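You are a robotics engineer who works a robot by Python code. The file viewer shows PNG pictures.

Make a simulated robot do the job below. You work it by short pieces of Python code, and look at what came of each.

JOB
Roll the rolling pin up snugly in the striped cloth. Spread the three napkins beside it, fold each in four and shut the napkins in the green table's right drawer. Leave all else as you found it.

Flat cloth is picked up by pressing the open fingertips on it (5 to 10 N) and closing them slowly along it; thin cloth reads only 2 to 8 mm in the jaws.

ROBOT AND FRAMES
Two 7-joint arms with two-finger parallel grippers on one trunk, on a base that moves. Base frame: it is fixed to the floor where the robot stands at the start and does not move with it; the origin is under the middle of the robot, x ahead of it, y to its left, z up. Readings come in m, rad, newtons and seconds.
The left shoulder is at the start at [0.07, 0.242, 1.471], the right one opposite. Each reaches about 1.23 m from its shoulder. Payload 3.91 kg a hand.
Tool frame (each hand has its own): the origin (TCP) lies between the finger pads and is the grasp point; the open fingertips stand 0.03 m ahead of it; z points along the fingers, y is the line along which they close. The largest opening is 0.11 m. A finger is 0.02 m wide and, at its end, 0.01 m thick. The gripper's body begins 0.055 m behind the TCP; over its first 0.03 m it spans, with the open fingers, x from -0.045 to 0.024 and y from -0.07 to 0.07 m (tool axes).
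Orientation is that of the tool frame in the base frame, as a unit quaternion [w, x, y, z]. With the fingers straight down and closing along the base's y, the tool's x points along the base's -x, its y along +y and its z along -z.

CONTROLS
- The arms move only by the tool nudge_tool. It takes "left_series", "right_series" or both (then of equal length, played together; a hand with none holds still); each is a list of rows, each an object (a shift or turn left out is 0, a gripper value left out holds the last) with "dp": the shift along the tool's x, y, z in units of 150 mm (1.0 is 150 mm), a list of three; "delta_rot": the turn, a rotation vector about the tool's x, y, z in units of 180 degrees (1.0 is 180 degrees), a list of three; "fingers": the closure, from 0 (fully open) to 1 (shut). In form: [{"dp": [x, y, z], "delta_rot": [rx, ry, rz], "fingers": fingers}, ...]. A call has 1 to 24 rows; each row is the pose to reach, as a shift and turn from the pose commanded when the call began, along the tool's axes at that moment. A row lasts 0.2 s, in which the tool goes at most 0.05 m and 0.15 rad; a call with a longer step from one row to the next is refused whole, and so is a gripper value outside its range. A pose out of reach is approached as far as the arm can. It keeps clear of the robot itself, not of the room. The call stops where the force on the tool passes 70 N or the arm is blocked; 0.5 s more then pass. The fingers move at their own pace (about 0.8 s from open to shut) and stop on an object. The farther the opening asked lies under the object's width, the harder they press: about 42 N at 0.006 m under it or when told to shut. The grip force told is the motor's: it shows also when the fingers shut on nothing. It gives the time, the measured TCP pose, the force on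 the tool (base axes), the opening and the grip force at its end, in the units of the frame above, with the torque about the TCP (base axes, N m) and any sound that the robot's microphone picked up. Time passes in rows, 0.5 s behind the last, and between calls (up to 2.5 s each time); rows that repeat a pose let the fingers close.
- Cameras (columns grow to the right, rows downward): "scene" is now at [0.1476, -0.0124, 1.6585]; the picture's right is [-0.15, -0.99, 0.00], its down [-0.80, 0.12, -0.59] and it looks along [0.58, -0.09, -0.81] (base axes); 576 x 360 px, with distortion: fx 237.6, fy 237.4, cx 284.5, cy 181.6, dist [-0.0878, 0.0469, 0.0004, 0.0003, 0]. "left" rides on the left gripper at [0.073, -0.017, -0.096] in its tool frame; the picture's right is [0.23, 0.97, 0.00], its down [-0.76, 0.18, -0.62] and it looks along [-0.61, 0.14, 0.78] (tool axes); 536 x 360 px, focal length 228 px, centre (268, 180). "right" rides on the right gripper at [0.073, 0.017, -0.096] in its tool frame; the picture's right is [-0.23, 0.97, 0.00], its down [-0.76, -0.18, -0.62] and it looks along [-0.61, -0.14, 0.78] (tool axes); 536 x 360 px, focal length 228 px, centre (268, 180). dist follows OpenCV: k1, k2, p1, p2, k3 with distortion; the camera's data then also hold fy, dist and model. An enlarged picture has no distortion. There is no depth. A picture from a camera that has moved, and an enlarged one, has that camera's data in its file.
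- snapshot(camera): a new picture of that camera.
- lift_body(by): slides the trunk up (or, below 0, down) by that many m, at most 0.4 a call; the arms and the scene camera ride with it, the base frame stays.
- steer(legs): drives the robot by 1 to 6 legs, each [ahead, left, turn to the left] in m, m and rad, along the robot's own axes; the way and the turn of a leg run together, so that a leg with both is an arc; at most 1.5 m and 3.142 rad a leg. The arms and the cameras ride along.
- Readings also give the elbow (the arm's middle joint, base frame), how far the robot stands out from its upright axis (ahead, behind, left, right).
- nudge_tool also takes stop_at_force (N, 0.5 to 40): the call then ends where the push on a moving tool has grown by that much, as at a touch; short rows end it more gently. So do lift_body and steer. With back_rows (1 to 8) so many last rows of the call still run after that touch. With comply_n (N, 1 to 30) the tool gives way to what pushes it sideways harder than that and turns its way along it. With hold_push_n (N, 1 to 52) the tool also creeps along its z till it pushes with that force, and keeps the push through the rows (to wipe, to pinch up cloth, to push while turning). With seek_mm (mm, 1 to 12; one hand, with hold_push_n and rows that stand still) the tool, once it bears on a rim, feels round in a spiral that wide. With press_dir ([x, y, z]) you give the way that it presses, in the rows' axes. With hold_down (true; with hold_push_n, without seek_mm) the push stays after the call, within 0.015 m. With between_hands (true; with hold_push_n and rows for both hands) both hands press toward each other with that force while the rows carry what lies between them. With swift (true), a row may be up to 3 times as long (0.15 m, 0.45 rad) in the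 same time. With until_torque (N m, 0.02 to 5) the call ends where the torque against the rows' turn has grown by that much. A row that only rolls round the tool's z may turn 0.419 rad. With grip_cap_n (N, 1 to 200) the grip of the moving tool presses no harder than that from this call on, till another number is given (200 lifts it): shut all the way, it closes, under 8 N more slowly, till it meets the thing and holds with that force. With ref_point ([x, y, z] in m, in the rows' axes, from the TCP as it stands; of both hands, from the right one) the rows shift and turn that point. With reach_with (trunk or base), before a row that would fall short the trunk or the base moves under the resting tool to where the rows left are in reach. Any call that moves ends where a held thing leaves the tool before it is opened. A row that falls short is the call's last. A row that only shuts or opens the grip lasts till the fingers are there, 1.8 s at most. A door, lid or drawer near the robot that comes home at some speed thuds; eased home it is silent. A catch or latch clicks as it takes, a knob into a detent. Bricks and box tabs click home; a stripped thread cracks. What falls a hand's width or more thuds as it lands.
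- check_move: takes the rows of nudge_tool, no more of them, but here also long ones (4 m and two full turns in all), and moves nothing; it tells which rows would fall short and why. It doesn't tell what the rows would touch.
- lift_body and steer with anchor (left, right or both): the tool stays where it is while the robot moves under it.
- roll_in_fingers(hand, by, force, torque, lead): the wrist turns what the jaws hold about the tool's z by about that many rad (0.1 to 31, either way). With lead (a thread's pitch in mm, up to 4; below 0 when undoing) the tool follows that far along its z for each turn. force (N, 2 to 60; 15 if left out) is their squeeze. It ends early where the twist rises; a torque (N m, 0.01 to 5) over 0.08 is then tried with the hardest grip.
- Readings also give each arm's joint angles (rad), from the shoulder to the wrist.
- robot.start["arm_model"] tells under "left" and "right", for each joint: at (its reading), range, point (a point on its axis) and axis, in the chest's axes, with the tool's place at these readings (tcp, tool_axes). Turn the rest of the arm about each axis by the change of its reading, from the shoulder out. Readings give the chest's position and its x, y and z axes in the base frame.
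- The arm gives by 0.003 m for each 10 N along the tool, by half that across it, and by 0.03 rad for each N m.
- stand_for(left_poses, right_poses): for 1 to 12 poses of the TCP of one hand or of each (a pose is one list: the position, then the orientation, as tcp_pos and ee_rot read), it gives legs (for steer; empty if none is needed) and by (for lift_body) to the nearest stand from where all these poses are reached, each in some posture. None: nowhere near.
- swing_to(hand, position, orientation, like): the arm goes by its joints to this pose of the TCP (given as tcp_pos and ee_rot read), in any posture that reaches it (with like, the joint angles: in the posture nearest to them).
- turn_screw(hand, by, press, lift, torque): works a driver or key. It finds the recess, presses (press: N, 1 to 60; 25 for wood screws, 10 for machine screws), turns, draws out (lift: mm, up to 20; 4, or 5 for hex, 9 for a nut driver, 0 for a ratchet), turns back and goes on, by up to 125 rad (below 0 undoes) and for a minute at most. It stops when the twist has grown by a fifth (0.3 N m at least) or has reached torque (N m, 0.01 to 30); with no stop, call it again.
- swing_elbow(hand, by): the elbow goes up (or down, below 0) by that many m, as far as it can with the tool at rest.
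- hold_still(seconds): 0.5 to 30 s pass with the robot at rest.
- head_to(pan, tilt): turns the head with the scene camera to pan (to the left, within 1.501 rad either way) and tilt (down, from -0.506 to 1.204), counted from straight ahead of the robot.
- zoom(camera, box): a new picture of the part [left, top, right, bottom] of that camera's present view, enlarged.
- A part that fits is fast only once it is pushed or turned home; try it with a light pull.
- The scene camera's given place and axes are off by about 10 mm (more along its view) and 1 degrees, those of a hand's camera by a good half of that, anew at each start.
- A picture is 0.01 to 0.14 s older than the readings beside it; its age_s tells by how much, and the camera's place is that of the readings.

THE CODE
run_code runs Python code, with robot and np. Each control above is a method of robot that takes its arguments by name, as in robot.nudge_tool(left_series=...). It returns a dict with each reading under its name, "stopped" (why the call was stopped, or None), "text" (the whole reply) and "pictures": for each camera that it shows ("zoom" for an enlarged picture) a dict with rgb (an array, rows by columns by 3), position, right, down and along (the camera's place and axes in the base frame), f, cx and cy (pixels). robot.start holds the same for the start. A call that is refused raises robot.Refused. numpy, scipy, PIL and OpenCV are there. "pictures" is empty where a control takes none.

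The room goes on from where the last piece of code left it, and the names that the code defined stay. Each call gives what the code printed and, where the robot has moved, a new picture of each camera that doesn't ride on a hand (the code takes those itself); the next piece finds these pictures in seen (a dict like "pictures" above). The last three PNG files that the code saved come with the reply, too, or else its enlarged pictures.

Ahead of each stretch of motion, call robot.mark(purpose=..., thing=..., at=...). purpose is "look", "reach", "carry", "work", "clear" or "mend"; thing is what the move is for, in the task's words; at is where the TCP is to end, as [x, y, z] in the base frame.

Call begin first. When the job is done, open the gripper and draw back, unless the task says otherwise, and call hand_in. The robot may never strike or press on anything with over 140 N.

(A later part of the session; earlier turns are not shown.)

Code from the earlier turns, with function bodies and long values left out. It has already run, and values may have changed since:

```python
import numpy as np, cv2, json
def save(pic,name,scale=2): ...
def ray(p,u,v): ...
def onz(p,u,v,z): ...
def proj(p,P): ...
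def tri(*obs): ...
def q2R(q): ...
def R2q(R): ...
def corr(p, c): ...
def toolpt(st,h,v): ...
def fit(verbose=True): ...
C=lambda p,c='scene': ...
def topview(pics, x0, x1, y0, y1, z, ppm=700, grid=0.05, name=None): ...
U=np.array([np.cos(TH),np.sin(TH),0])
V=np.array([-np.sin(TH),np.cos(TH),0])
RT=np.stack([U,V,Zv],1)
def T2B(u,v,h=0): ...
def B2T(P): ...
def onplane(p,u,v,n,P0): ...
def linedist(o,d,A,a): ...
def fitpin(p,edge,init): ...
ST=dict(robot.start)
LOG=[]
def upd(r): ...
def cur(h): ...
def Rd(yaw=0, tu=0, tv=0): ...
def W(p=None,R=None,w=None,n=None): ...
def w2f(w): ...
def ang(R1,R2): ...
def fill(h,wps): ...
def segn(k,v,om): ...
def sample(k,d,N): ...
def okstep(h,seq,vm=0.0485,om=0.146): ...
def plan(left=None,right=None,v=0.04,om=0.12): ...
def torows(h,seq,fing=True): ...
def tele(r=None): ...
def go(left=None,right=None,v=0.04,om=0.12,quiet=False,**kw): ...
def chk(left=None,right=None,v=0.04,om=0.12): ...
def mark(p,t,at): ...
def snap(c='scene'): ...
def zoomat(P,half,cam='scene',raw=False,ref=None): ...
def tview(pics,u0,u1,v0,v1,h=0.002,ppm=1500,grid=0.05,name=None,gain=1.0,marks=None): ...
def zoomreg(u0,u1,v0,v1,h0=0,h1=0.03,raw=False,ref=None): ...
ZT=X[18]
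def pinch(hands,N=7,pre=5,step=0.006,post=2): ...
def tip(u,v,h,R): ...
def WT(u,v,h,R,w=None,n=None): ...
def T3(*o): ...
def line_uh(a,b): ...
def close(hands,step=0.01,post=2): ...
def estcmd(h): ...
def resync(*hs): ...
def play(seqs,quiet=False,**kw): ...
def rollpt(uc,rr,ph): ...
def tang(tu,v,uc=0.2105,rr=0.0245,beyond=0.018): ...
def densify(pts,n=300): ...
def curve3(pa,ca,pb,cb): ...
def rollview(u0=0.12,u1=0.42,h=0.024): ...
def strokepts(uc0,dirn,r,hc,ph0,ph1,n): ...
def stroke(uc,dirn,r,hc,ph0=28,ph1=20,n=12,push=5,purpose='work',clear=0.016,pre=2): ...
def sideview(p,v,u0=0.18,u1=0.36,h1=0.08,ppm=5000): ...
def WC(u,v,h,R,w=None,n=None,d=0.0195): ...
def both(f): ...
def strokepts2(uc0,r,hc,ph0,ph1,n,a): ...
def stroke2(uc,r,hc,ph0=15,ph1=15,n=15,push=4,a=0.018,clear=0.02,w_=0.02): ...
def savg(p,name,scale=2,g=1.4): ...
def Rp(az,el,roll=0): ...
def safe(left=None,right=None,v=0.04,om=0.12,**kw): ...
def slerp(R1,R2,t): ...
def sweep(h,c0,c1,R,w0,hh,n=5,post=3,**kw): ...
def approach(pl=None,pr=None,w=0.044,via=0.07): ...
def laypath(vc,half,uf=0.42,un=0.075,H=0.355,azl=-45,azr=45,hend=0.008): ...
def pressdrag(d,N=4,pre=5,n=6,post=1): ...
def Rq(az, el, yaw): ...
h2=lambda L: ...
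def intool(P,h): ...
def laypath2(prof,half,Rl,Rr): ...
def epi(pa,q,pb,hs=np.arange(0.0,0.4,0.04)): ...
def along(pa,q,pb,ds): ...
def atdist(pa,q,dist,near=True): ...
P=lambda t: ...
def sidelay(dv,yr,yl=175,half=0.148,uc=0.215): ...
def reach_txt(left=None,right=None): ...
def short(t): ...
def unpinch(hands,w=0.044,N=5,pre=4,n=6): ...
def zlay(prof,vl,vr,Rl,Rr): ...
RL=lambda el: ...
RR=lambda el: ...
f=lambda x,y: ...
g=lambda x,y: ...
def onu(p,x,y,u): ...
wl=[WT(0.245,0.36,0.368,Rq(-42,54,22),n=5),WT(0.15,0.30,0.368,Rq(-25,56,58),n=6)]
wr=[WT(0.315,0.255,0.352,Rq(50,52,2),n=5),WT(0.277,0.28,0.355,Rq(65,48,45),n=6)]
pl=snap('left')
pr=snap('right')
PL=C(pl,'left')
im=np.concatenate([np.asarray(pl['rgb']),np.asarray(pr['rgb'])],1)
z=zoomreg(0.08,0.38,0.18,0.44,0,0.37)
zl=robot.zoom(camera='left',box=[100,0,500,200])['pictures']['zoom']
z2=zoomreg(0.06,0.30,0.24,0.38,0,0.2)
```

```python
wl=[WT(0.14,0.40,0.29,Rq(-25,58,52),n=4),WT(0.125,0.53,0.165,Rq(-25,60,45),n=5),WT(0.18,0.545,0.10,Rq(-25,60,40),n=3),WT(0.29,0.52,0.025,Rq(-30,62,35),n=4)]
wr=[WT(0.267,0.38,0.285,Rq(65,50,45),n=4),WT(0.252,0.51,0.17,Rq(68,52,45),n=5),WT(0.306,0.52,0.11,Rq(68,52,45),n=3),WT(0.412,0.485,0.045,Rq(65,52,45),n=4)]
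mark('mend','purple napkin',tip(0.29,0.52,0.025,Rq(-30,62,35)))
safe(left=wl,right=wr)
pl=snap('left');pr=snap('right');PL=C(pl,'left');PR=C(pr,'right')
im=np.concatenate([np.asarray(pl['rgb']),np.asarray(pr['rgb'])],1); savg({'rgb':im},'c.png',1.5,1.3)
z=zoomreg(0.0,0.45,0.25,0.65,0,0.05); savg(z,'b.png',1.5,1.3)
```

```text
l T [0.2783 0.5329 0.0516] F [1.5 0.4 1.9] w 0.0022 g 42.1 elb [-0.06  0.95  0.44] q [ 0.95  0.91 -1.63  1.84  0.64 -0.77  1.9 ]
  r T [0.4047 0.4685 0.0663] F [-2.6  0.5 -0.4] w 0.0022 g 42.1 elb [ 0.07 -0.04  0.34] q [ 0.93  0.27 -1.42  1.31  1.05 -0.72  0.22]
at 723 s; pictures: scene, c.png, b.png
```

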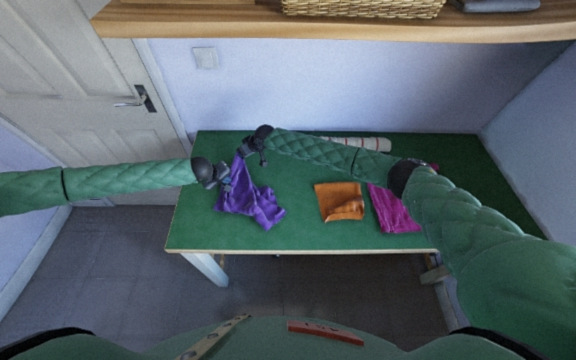

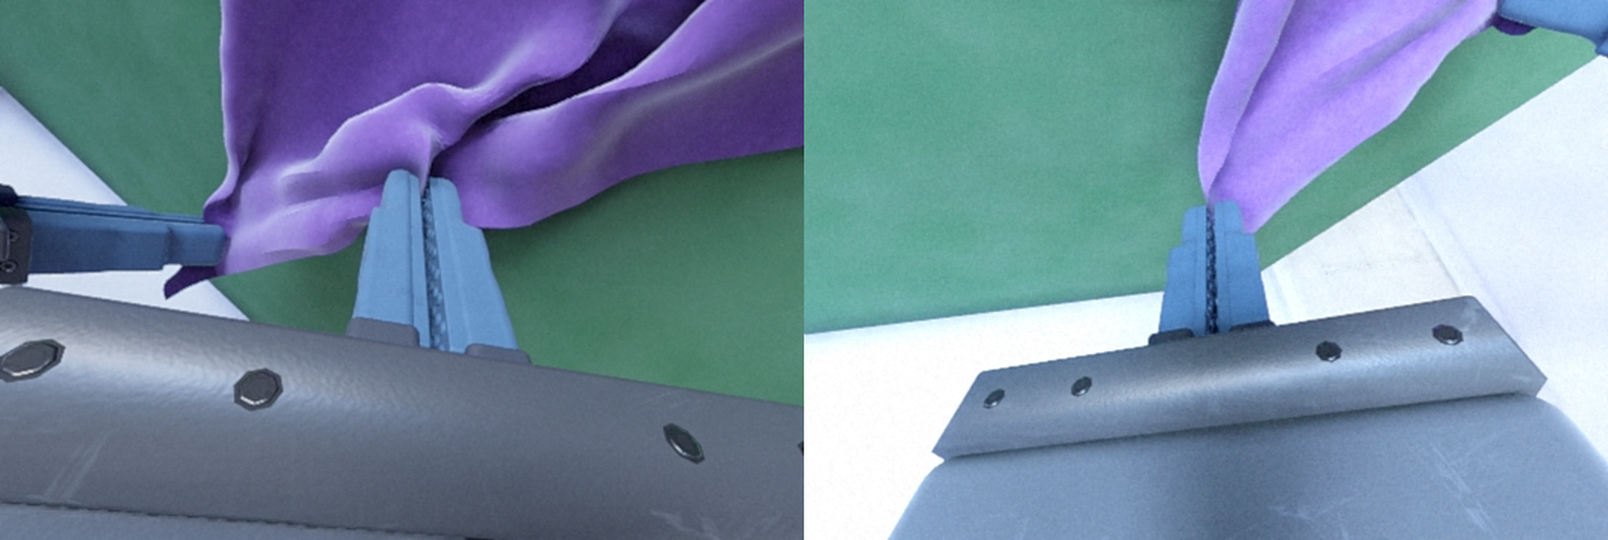

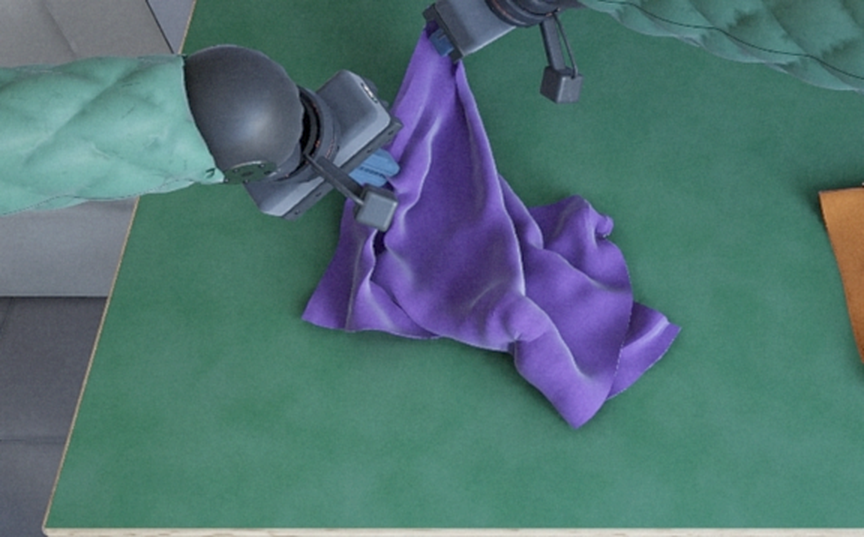

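```python
B=B2T(onz(z,*f(302,319),ZT+0.003));e1=B2T(onz(z,*f(336,258),ZT+0.003));e2=B2T(onz(z,*f(350,331),ZT+0.003))
print(B,e1,e2)
d1=(e1-B)[:2]/np.linalg.norm((e1-B)[:2]);d2=(e2-B)[:2]/np.linalg.norm((e2-B)[:2]);bi=(d1+d2)/np.linalg.norm(d1+d2)
print(np.degrees(np.arctan2(d1[1],d1[0])),np.degrees(np.arctan2(d2[1],d2[0])),np.degrees(np.arctan2(bi[1],bi[0])))
tview([z],0.03,0.40,0.25,0.66,h=0.004,ppm=2200,name='a.png',gain=1.4)
```

```text
[0.1647 0.5751 0.003 ] [0.2192 0.557  0.003 ] [0.1546 0.5367 0.003 ]
-18.393181016928562 -104.85113298775991 -61.62215700234424
at 723 s; pictures: a.png
```

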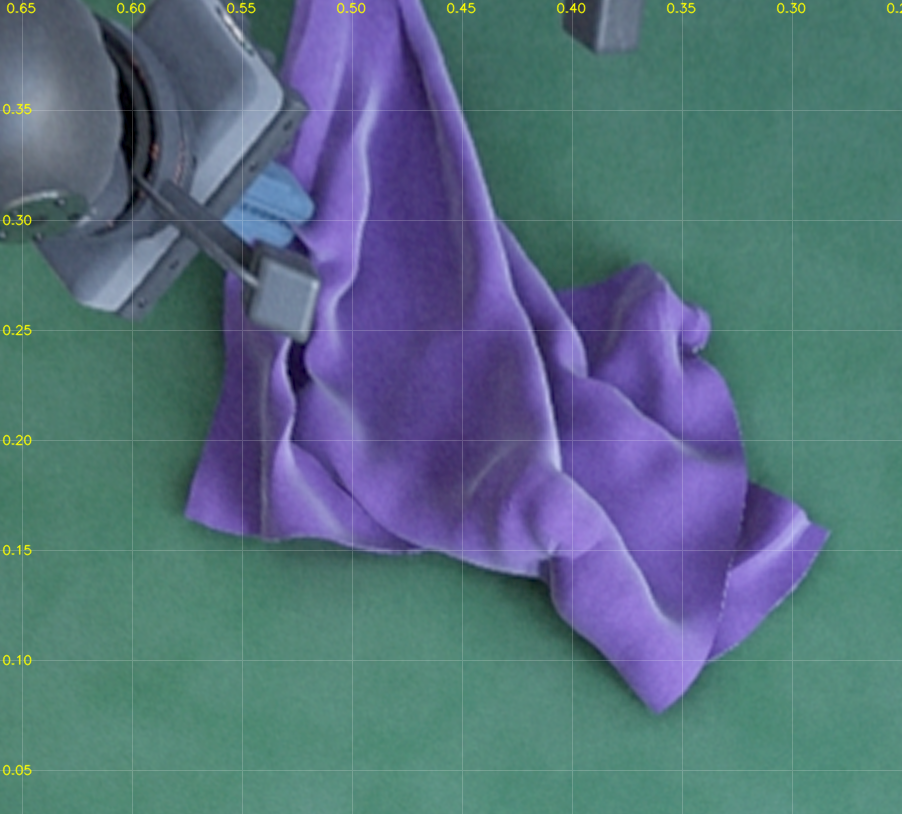

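```python
RLb0=Rd(-62)
wl=[WT(0.29,0.52,0.025,Rq(-30,62,35),w=0.016,n=2),WT(0.278,0.532,0.06,Rq(-32,66,25),w=0.03,n=2),WT(0.22,0.55,0.065,Rq(-40,80,-20),w=0.044,n=5),WT(0.178,0.553,0.035,RLb0,w=0.044,n=5)]
mark('mend','purple napkin',tip(0.178,0.553,0.035,RLb0))
safe(left=wl)
pl=snap('left');PL=C(pl,'left')
tview([PL],0.12,0.25,0.49,0.62,h=0.004,ppm=4000,grid=0.02,name='a.png',gain=1.4,marks=[(0.177,0.553)])
z=zoomreg(0.2,0.3,0.3,0.41,0,0.03); savg(z,'b.png',1.5,1.4)
```

```text
l T [0.1775 0.5492 0.067 ] F [0.  0.9 1.7] w 0.0436 g 0.0 elb [0.01 0.93 0.54] q [ 1.32  0.85 -2.08  1.94  1.09 -1.02  0.21]
  r T [0.4046 0.468  0.0665] F [ 0.3  0.2 -0.2] w 0.0022 g 42.0 elb [ 0.07 -0.04  0.34] q [ 0.93  0.27 -1.42  1.31  1.04 -0.72  0.22]
at 728 s; pictures: scene, a.png, b.png
```

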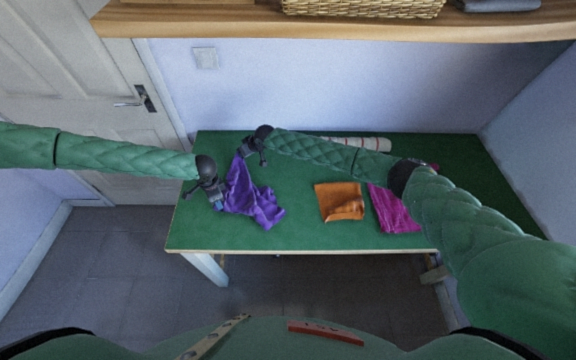

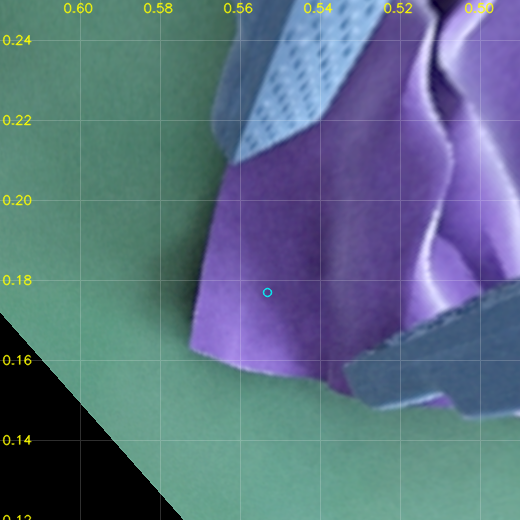

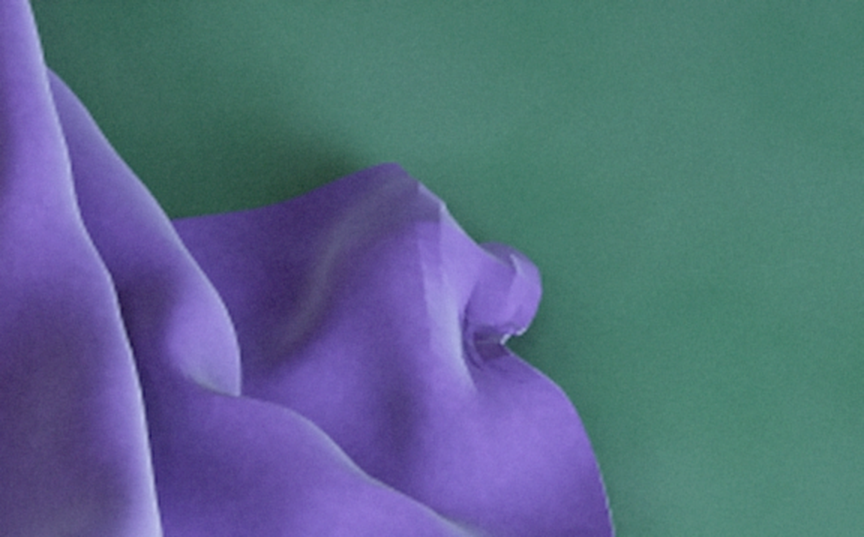

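```python
mark('mend','purple napkin',tip(0.176,0.551,0.003,RLb0))
go(left=[WT(0.176,0.551,0.005,RLb0,n=3)],quiet=True)
pinch(['left'],N=6.5,pre=4)
pl=snap('left');savg(pl,'c.png',1.5,1.3)
for un in (-0.012,):
  for RLn in (Rq(-30,55,-45),Rq(-60,50,-45),Rq(-90,50,-45),Rq(-45,75,-45)):
    RRf=Rq(55,44,45)
    wl=[WT(0.10,0.54,0.15,Rq(-45,72,-50)),WT(un,0.50,0.36,RLn),WT(un,0.43,0.30,RLn),WT(un,0.285,0.158,Rq(-35,60,-45)),WT(un,0.39,0.11,Rq(-40,70,-45)),WT(un,0.45,0.015,Rd(-45))]
    wr=[WT(0.385,0.50,0.16,Rq(60,50,45)),WT(un+0.295,0.50,0.36,RRf),WT(un+0.295,0.43,0.30,RRf),WT(un+0.295,0.285,0.158,Rq(55,56,45)),WT(un+0.295,0.39,0.11,Rq(50,70,45)),WT(un+0.295,0.45,0.015,Rd(45))]
    print(reach_txt(wl,wr)[:400])
```

```text
l T [0.1771 0.5512 0.0323] F [-0.7  0.6  7.4] w 0.0007 g 42.2 elb [0.02 0.93 0.52] q [ 1.27  0.83 -2.07  1.89  1.07 -0.98  0.2 ]
  r T [0.4044 0.4681 0.0666] F [ 0.3 -0.2 -0.1] w 0.0022 g 41.9 elb [ 0.07 -0.04  0.34] q [ 0.93  0.27 -1.42  1.31  1.05 -0.72  0.22]
left hand would fall short: row 8, 9, 10, 11, 12, 13, 14, 15, 16, 17 (row 8: joint 4 at its end (1 is at the shoulder); short by 0.03 m and 0.035 rad; another posture of the arm reaches the last pose; with reach_with the robot looks for a place from which the rows are in reach)
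left hand would fall short: row 8, 9, 10, 11, 12, 13, 14, 15, 16, 17 (row 8: joint 4 at its end (1 is at the shoulder); short by 0.013 m and 0.017 rad; another posture of the arm reaches the last pose; with reach_with the robot looks for a place from which the rows are in reach)
left hand would fall short: row 9, 10, 11, 12, 13, 14, 15, 16, 17, 18 (row 9: joint 4 at its end (1 is at the shoulder); short by 0.012 m and 0.017 rad; another posture of the arm reaches the last pose; with reach_with the robot looks for a place from which the rows are in reach)
left hand would fall short: row 8, 9, 10, 11, 12, 13, 14, 15, 16, 17 (row 8: joint 4 at its end (1 is at the shoulder); short by 0.011 m and 0.0 rad; another posture of the arm reaches the last pose; with reach_with the robot looks for a place from which the rows are in reach)
at 739 s; pictures: scene, c.png
```

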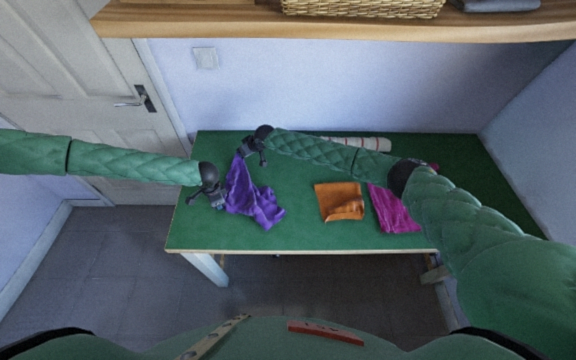

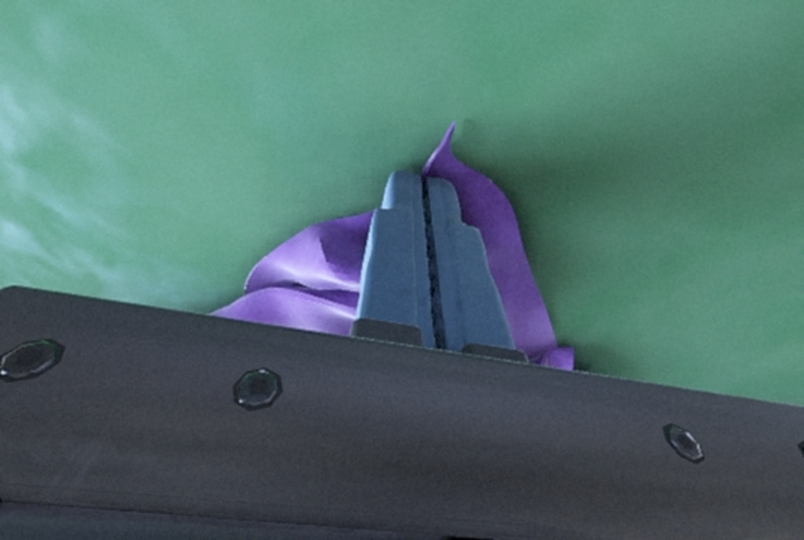

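```python
RLn=Rq(-70,55,-50);RRf=Rq(58,42,45)
wl=[WT(0.172,0.555,0.035,RLb0,n=2),WT(0.125,0.585,0.17,Rq(-66,70,-55),n=4),WT(0.10,0.61,0.36,RLn,n=5)]
wr=[WT(0.41,0.495,0.06,Rq(65,52,45),n=2),WT(0.40,0.555,0.18,Rq(62,47,45),n=4),WT(0.388,0.60,0.355,RRf,n=5)]
mark('mend','purple napkin',tip(0.10,0.61,0.36,RLn))
safe(left=wl,right=wr)
pl=snap('left');pr=snap('right');PL=C(pl,'left');PR=C(pr,'right')
im=np.concatenate([np.asarray(pl['rgb']),np.asarray(pr['rgb'])],1); savg({'rgb':im},'c.png',1.5,1.3)
z=zoomreg(0.03,0.45,0.45,0.70,0,0.38); savg(z,'b.png',1.5,1.3)
```

```text
l T [0.0915 0.6266 0.3847] F [-0.1  0.9  1.6] w 0.0007 g 42.3 elb [-0.28  1.09  0.64] q [ 1.54  1.51 -1.8   2.41  1.59 -0.82 -0.06]
  r T [0.3751 0.5826 0.3751] F [ 0.5 -0.2 -0.3] w 0.0022 g 42.3 elb [ 0.13 -0.01  0.43] q [ 1.13  0.21 -1.29  1.63  0.86 -0.97  0.59]
at 742 s; pictures: scene, c.png, b.png
```

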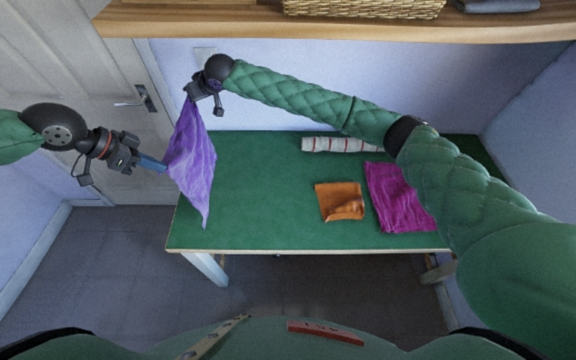

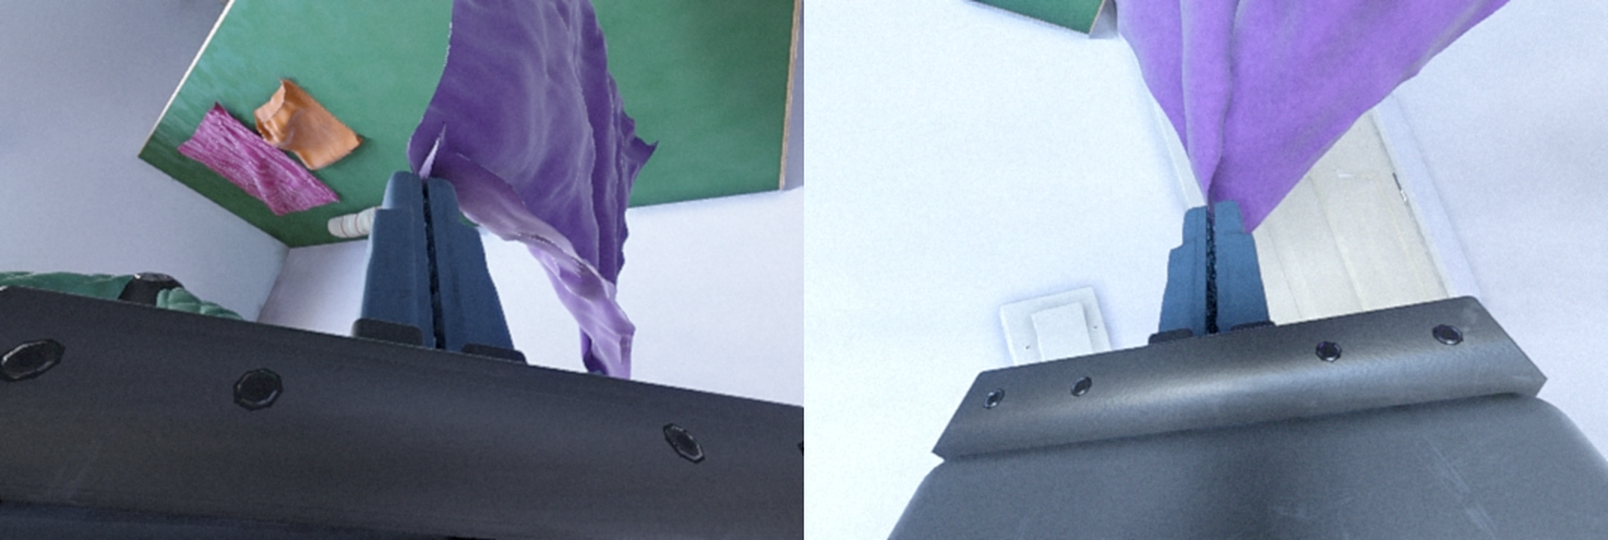

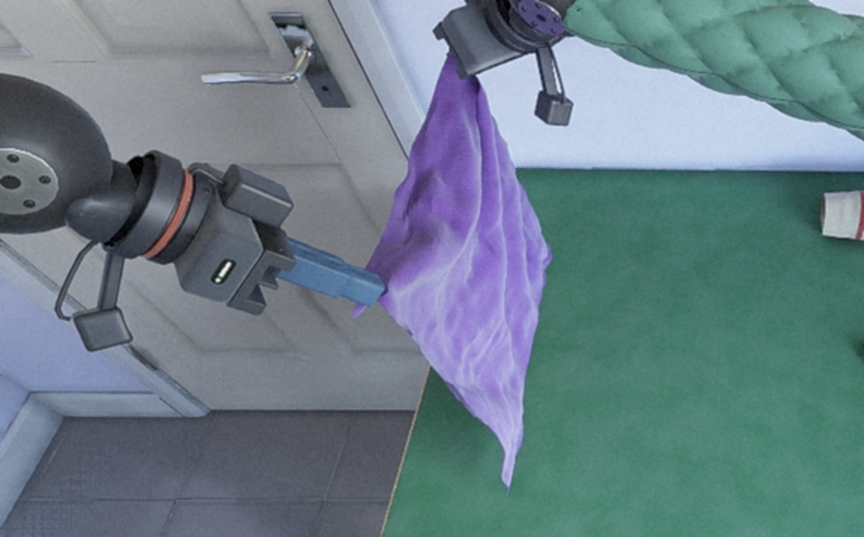

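```python
print('origin in table frame',B2T([0,0,0]), 'U',U,'V',V)
for k,v in ST.items():
    if not k.startswith('left') and not k.startswith('right'): print(k,v)
print(LOG[-1])
s=snap();savg(s,'a.png',2,1.5)
```

```text
robot x, y, heading: [-0.0026, -0.0016, 0.005]
stands out: [0.88, 0.27, 0.63, 0.64]
chest position: [0.014, -0.0, 1.4705]
chest axes: [[1.0, 0.0, -0.0095], [0.0, 1.0, 0.0], [0.0095, 0.0, 1.0]]
head pan, tilt: [-0.152, 0.932]
clock 741.9
trunk travel left (down, up) [-0.919, 0.021]
robot x, y, heading [0.355, 0.513, 0.143]
stands out [0.83, 0.27, 0.87, 0.39]
chest position [0.3653, 0.5238, 1.4731]
chest axes [[0.9896, 0.1436, -0.0079], [-0.1436, 0.9896, -0.0044], [0.0072, 0.0054, 1.0]]
head pan, tilt [-0.002, 0.979]
pictures {'scene': {'position': array([ 0.1476, -0.0124,  1.6585]), 'right': array([-0.1504, -0.9886,  0.0015]), 'down': array([-0.7996,  0.1208, -0.5882]), 'along': array([ 0.5813, -0.0896, -0.8087]), 'f': 237.6, 'cx': 284.5, 'cy': 181.6, 'fy': 237.4, 'dist': array([-0.0878,  0.0469,  0.0004,  0.0003,  0.    ]), 'model': 'radial', 'age_s': 0.134, 'rgb': array([[[165, 131,  88],
        [166, 134,  89],
        [168, 136,  90],
        ...,
        [238, 243, 227],
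        [236, 241, 227],
        [241, 245, 232]],

       [[163, 132,  89],
        [164, 132,  87],
        [167, 135,  89],
        ...,
        [240, 245, 231],
        [242, 248, 233],
        [239, 246, 233]],

       [[168, 137,  93],
        [166, 135,  91],
        [167, 135,  90],
        ...,
        [239, 244, 230],
        [241, 246, 232],
        [239, 247, 232]],

       ...,

       [[112, 167, 164],
        [108, 164, 161],
        [111, 164, 162],
        ...,
        [136, 144, 149],
        [143, 149, 153],
        [145, 152, 154]],

       [[111, 165, 161],
        [110, 164, 162],
        [116, 167, 167],
        ...,
        [129, 139, 144],
        [139, 145, 150],
        [141, 146, 149]],

       [[111, 162, 159],
        [111, 164, 162],
        [116, 168, 166],
        ...,
        [125, 132, 138],
        [131, 137, 143],
        [134, 143, 147]]], shape=(360, 576, 3), dtype=uint8)}, 'right': {'position': array([ 0.7571, -0.2948,  1.0362]), 'right': array([0.2271, 0.9738, 0.0003]), 'down': array([ 0.7629, -0.1781,  0.6215]), 'along': array([ 0.6053, -0.141 , -0.7834]), 'f': 227.9, 'cx': 268.0, 'cy': 180.0, 'age_s': 0.124, 'rgb': array([[[165, 193, 229],
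        [168, 194, 230],
        [174, 196, 232],
        ...,
        [ 69,  70,  78],
        [ 72,  71,  82],
        [ 67,  66,  76]],

       [[164, 190, 226],
        [168, 193, 226],
        [170, 192, 225],
        ...,
        [ 70,  69,  76],
        [ 71,  71,  80],
        [ 71,  70,  76]],

       [[163, 185, 219],
        [168, 191, 222],
        [171, 192, 225],
        ...,
        [ 69,  68,  76],
        [ 76,  76,  83],
        [ 75,  75,  80]],

       ...,

       [[146, 165, 195],
        [145, 163, 193],
        [151, 167, 198],
        ...,
        [ 56,  73, 100],
        [ 53,  68,  96],
        [ 54,  70,  98]],

       [[148, 165, 192],
        [145, 162, 190],
        [148, 166, 194],
        ...,
        [ 54,  73, 101],
        [ 55,  71,  99],
        [ 59,  76, 102]],

       [[145, 163, 192],
        [141, 159, 185],
        [143, 160, 188],
        ...,
        [ 55,  74,  99],
        [ 58,  73, 101],
        [ 62,  78, 100]]], shape=(360, 536, 3), dtype=uint8)}, 'left': {'position': array([0.7476, 0.3213, 1.0119]), 'right': array([-0.2268,  0.974 ,  0.0029]), 'down': array([0.7631, 0.1758, 0.622 ]), 'along': array([ 0.6053,  0.1432, -0.7831]), 'f': 227.9, 'cx': 268.0, 'cy': 180.0, 'age_s': 0.125, 'rgb': array([[[ 53,  51,  46],
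        [ 54,  53,  48],
        [ 52,  50,  46],
        ...,
        [110, 118, 141],
        [100, 107, 129],
        [ 95, 102, 123]],

       [[ 88,  87,  85],
        [ 88,  86,  84],
        [ 85,  84,  83],
        ...,
        [104, 112, 135],
        [ 99, 106, 128],
        [ 99, 107, 128]],

       [[ 87,  87,  87],
        [ 88,  87,  86],
        [ 89,  88,  86],
        ...,
        [101, 108, 131],
        [102, 109, 130],
        [104, 112, 132]],

       ...,

       [[ 67,  79, 102],
        [ 66,  79, 103],
        [ 66,  79, 103],
        ...,
        [ 85,  97, 121],
        [ 83,  96, 119],
        [ 83,  94, 118]],

       [[ 65,  78, 102],
        [ 67,  79, 103],
        [ 69,  81, 106],
        ...,
        [ 83,  94, 117],
        [ 81,  91, 114],
        [ 81,  94, 116]],

       [[ 63,  76, 102],
        [ 65,  80, 104],
        [ 70,  83, 107],
        ...,
        [ 84,  95, 118],
        [ 84,  94, 118],
        [ 86,  97, 120]]], shape=(360, 536, 3), dtype=uint8)}}
arm_model {'left': {'at': [0.58713, 0.60458, -0.65624, 1.4563, 0.79203, -1.63485, 0.44942], 'range': [[-1.15192, 2.96706], [-0.40143, 2.56563], [-2.56563, 2.56563], [0.03491, 2.51327], [-2.86234, 2.86234], [-2.00713, 2.00713], [-3.00197, 3.00197]], 'point': [[0.056, 0.1558, 0.0013], [0.056, 0.2425, 0.0013], [0.131, 0.3347, -0.1091], [0.3376, 0.5312, -0.3609], [0.4944, 0.485, -0.3739], [0.799, 0.3378, -0.3469], [0.8, 0.3378, -0.4019]], 'axis': [[0.0, -1.0, 0.0], [0.8272, 0.0, 0.5619], [-0.4623, -0.5684, 0.6805], [-0.2516, -0.6518, -0.7154], [-0.8975, 0.4338, -0.0796], [-0.4345, -0.9006, -0.0084], [-0.0177, -0.0008, 0.9998]], 'slides': [False, False, False, False, False, False, False], 'tcp': [0.8024, 0.3379, -0.5369], 'tool_axes': [[-0.9998, 0.0002, -0.0177], [0.0002, 1.0, 0.0008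], [0.0177, 0.0008, -0.9998]]}, 'right': {'at': [0.68557, 0.63617, -0.79779, 1.46677, 0.88191, -1.61164, 0.53634], 'range': [[-1.15192, 2.96706], [-0.40143, 2.56563], [-2.56563, 2.56563], [0.03491, 2.51327], [-2.86234, 2.86234], [-2.00713, 2.00713], [-3.00197, 3.00197]], 'point': [[0.056, -0.1559, 0.0013], [0.056, -0.2425, 0.0013], [0.1396, -0.3389, -0.0989], [0.3646, -0.5424, -0.3283], [0.5175, -0.485, -0.3426], [0.8087, -0.3116, -0.3237], [0.8097, -0.3116, -0.3786]], 'axis': [[0.0, -1.0, 0.0], [-0.768, 0.0, -0.6405], [0.5152, -0.5941, -0.6177], [0.2839, -0.5617, 0.7771], [0.8578, 0.5109, 0.0559], [0.5112, -0.8594, 0.01], [0.0181, -0.0009, -0.9998]], 'slides': [False, False, False, False, False, False, False], 'tcp': [0.8122, -0.3117, -0.5136], 'tool_axes': [[-0.9998, -0.0004, -0.0181], [-0.0004, 1.0, -0.0009], [0.0181, -0.0009, -0.9998]]}}
stopped in row 4 (left hand) the force on the tool changed by as much as was asked; the commanded pose now lies on the row's line, as far along as the tool got
stopped in row 6 (right hand) the force on the tool changed by as much as was asked; the commanded pose now lies on the row's line, as far along as the tool got
stopped in row 3 (left hand) the force on the tool changed by as much as was asked; the commanded pose now lies on the row's line, as far along as the tool got
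stopped in row 5 (left hand) the force on the tool changed by as much as was asked; the commanded pose now lies on the row's line, as far along as the tool got
stopped in row 4 (right hand) the force on the tool changed by as much as was asked; the commanded pose now lies on the row's line, as far along as the tool got
clock: 741.9
left_tcp_pos: [0.8178, 0.9052, 1.206]
left_ee_rot: [0.227, 0.338, 0.892, -0.195]
left_contact_force: [-0.2, 0.9, 1.6]
left_wrist_torque: [0.05, 0.02, -0.01]
left_gripper_width: 0.0007
left_grasp_force: 42.3
left_joint angles: [1.538, 1.513, -1.805, 2.407, 1.593, -0.82, -0.063]
left_elbow: [0.378, 1.308, 1.463]
right_tcp_pos: [1.1048, 0.9041, 1.1964]
right_ee_rot: [0.311, -0.412, 0.817, 0.256]
right_contact_force: [0.5, -0.1, -0.3]
right_wrist_torque: [0.03, 0.04, 0.05]
right_gripper_width: 0.0022
right_grasp_force: 42.3
right_joint angles: [1.127, 0.206, -1.293, 1.63, 0.86, -0.967, 0.592]
right_elbow: [0.954, 0.282, 1.253]
left joints allow a turn about the tool's z of: [2.793, -2.967]
right joints allow a turn about the tool's z of: [2.967, -6.109]
trunk travel left (down, up): [-0.919, 0.021]
robot x, y, heading: [0.355, 0.513, 0.143]
stands out: [0.83, 0.27, 0.87, 0.39]
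chest position: [0.3653, 0.5238, 1.4731]
chest axes: [[0.9896, 0.1436, -0.0079], [-0.1436, 0.9896, -0.0044], [0.0072, 0.0054, 1.0]]
head pan, tilt: [-0.002, 0.979]
at 744 s; pictures: a.png
```

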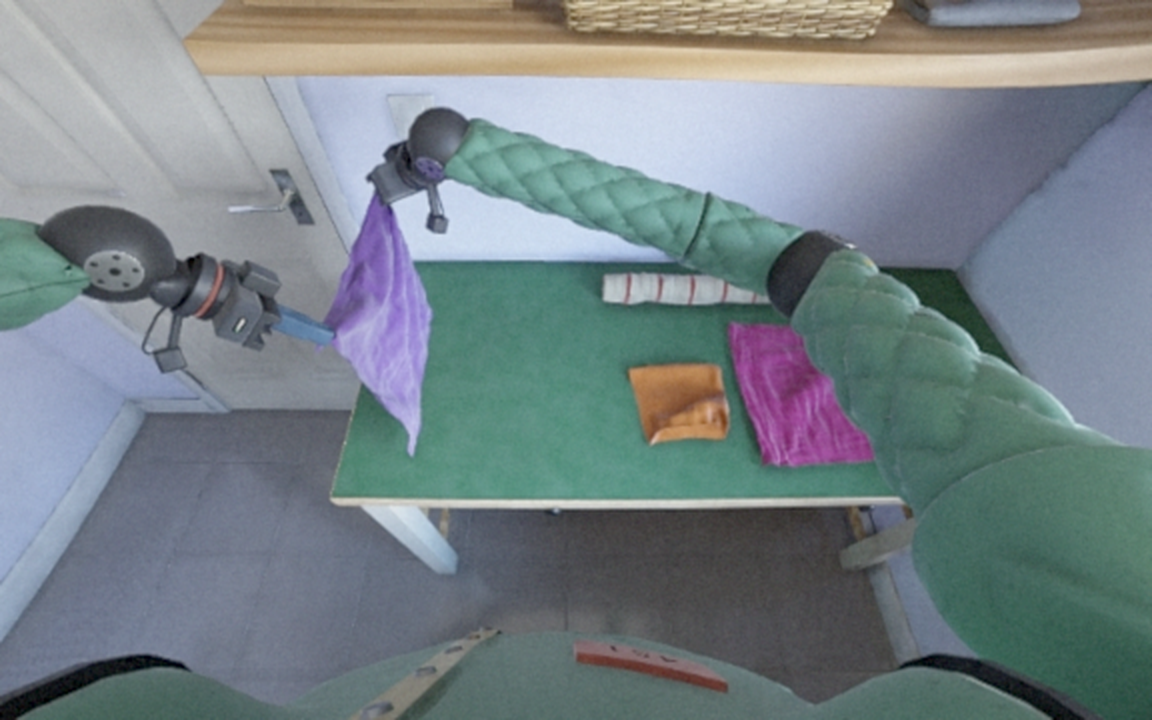

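```python
mark('carry','purple napkin',T2B(-0.01,0.47,0.385))
r=upd(robot.steer(legs=[[-0.105,-0.15,0]]));resync();tele(r)
def base(): 
    x,y,hd=ST['robot x, y, heading'];return np.round(B2T([x,y,0])[:2],3),round(float(hd-np.arctan2(U[1],U[0])),3)
print(base())
for h in('left','right'): print(h,'tips',np.round(B2T(toolpt(ST,h,[0,0,0.03])),3))
pl=snap('left');pr=snap('right');PL=C(pl,'left');PR=C(pr,'right')
s=snap();tview([C(s)],-0.08,0.66,-0.75,0.75,h=0.0,ppm=800,name='a.png',gain=1.4)
z=zoomreg(-0.05,0.35,0.35,0.60,0,0.38); savg(z,'b.png',1.5,1.3)
```

```text
l T [-0.0182  0.4743  0.3849] F [-0.6  0.8  2. ] w 0.0007 g 41.8 elb [-0.39  0.94  0.64] q [ 1.54  1.52 -1.8   2.41  1.59 -0.81 -0.07]
  r T [0.2655 0.4302 0.3755] F [ 0.4  0.4 -0.7] w 0.0022 g 41.9 elb [ 0.02 -0.16  0.43] q [ 1.13  0.2  -1.29  1.63  0.86 -0.97  0.59]
(array([-0.533,  0.159]), -0.011)
left tips [-0.012  0.458  0.36 ]
right tips [0.277 0.449 0.355]
at 747 s; pictures: scene, a.png, b.png
```

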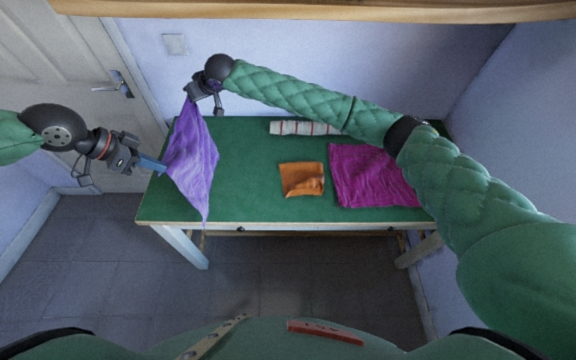

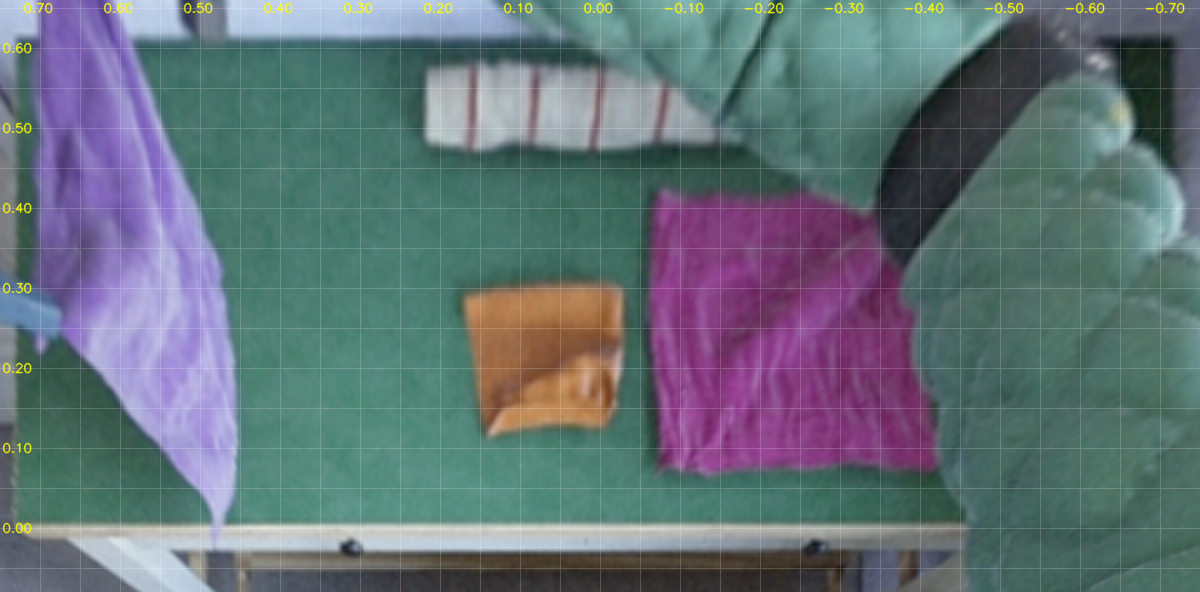

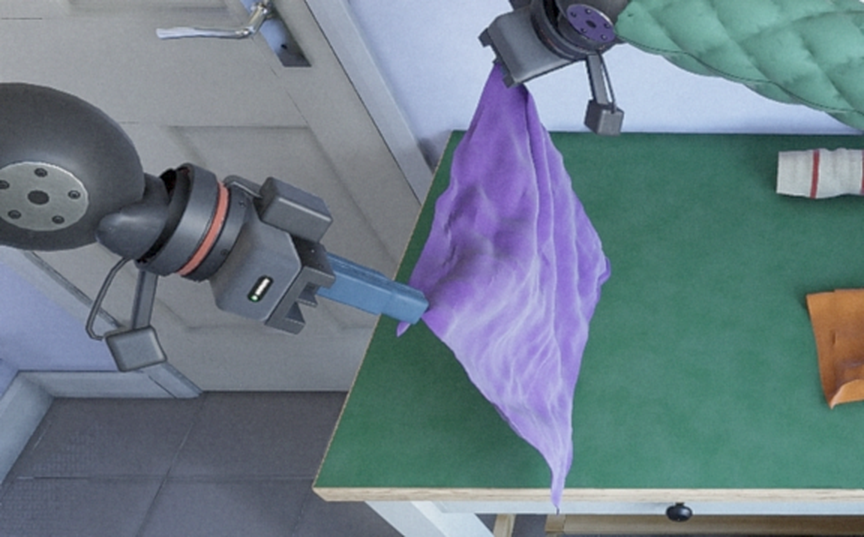

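```python
savg(pl,'a.png',2,1.3);savg(pr,'c.png',2,1.3)
def onv(p,x,y,v):
    o,d=ray(p,x,y);o=B2T(o);d=RT.T@d;return np.round(o+d*(v-o[1])/d[1],3)
for v in (0.43,0.45,0.47): print(v,onv(z,*f(556,512),v),onv(z,*f(610,268),v))
```

```text
0.43 [-0.047  0.43   0.05 ] [0.309 0.43  0.027]
0.45 [-0.023  0.45  -0.009] [ 0.36   0.45  -0.033]
0.47 [ 0.002  0.47  -0.068] [ 0.411  0.47  -0.093]
at 747 s; pictures: a.png, c.png
```

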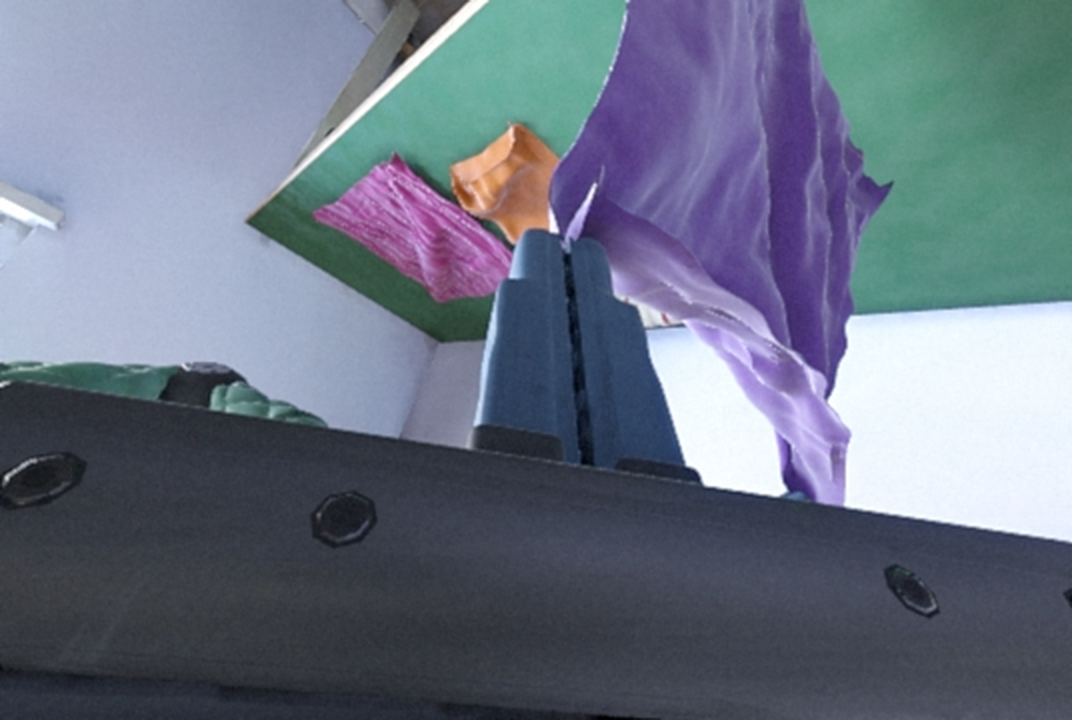

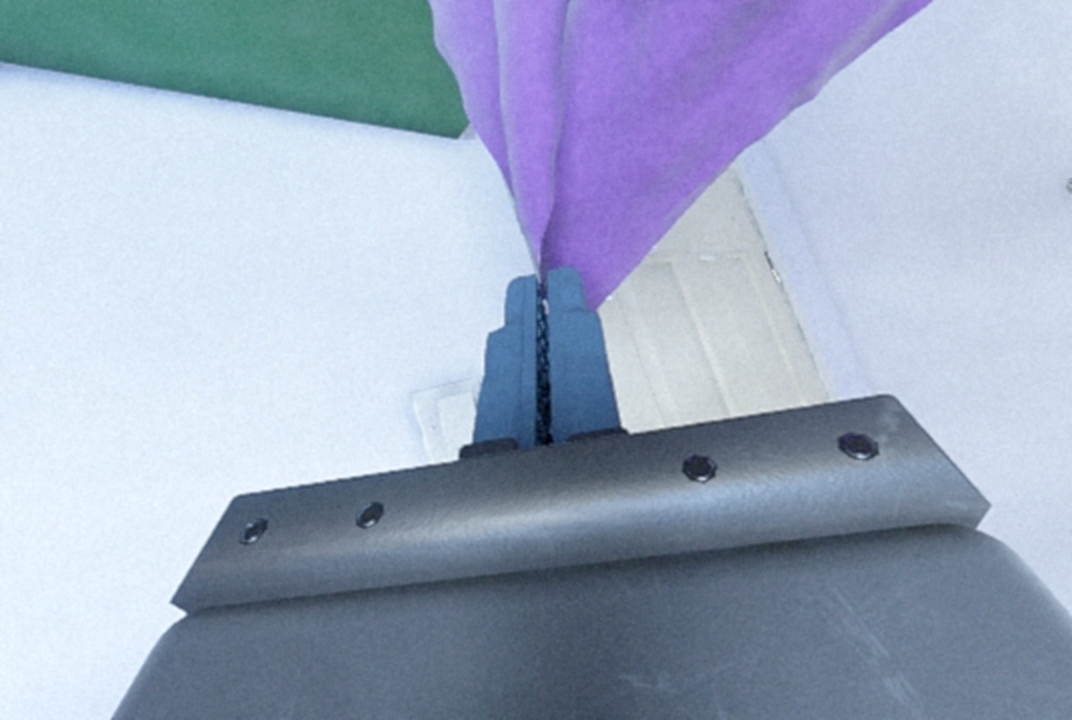

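```python
prof=[(0.43,0.337,2),(0.387,0.30,2),(0.327,0.245,3),(0.245,0.162,4)]
Ls=[Rq(-66,55,-50),Rq(-60,56,-50),Rq(-50,58,-50),Rq(-40,60,-50)];Rs=[Rq(58,44,45),Rq(58,47,45),Rq(57,51,45),Rq(55,56,45)]
wl=[WT(-0.013,v+0.003,h+0.002,R,n=n) for (v,h,n),R in zip(prof,Ls)]
wr=[WT(u,v-0.003,h-0.002,R,n=n) for (v,h,n),R,u in zip(prof,Rs,(0.283,0.286,0.287,0.287))]
mark('work','purple napkin',tip(-0.013,0.248,0.164,Ls[-1]))
safe(left=wl,right=wr)
pl=snap('left');pr=snap('right');PL=C(pl,'left');PR=C(pr,'right')
im=np.concatenate([np.asarray(pl['rgb']),np.asarray(pr['rgb'])],1); savg({'rgb':im},'c.png',1.5,1.3)
z=zoomreg(-0.07,0.36,0.18,0.5,0,0.16); savg(z,'b.png',1.5,1.3)
```

```text
l T [-0.0241  0.2581  0.1905] F [-0.4  1.   1.8] w 0.0007 g 42.1 elb [-0.13  0.8   0.49] q [ 1.15  0.9  -1.87  2.36  0.45 -1.04  0.89]
  r T [0.2783 0.2287 0.1838] F [ 0.   0.2 -0.2] w 0.0022 g 42.0 elb [-0.04 -0.29  0.39] q [ 1.01  0.46 -1.39  1.62  0.95 -0.93  0.38]
at 750 s; pictures: scene, c.png, b.png
```

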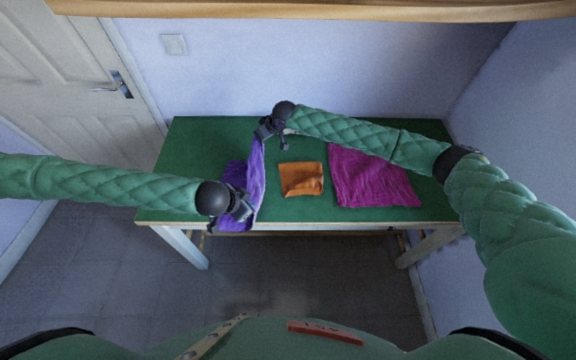

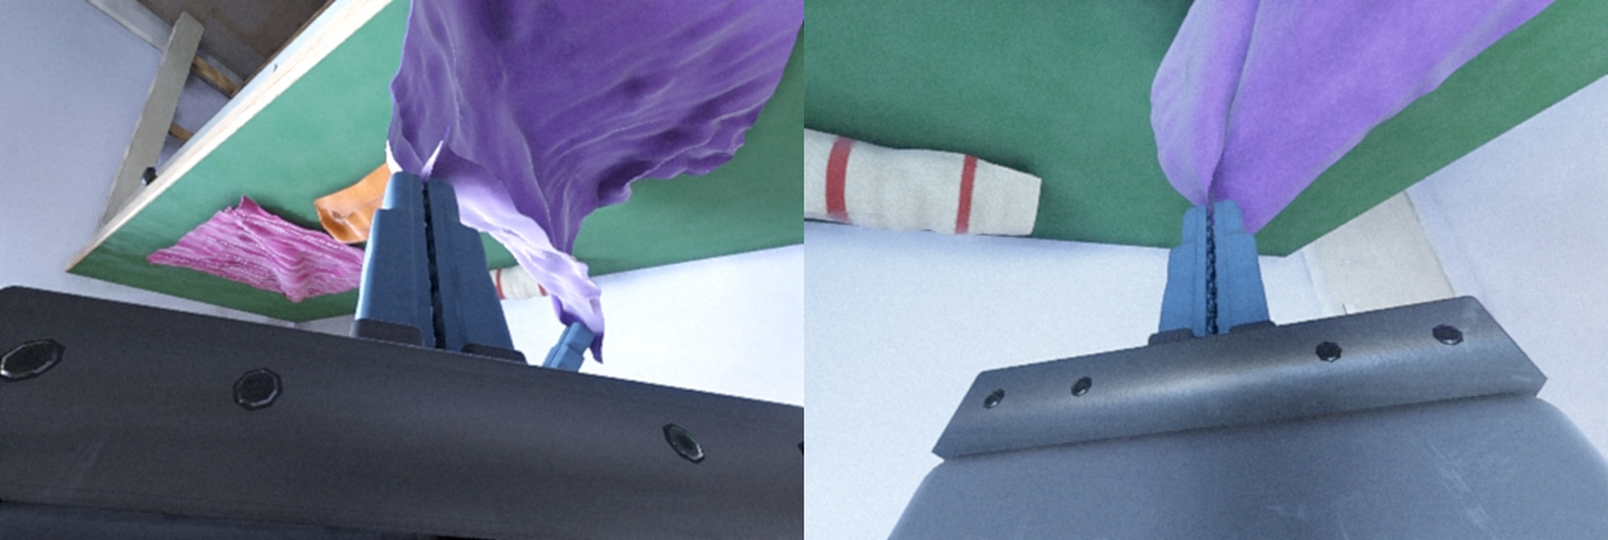

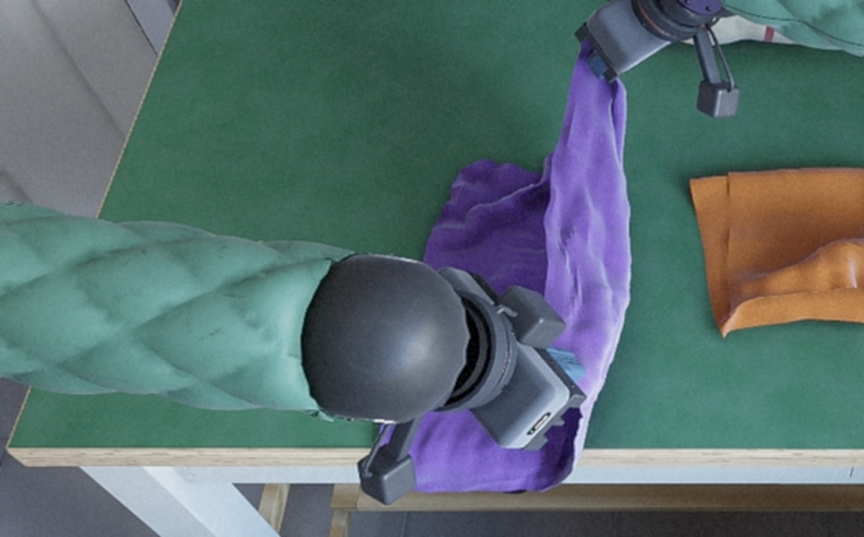

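```python
tview([z],-0.08,0.38,0.17,0.5,h=0.003,ppm=2000,name='a.png',gain=1.4)
tview([PL],0.05,0.40,0.2,0.5,h=0.003,ppm=2400,name='b.png',gain=1.4)
```

```text
at 750 s; pictures: a.png, b.png
```

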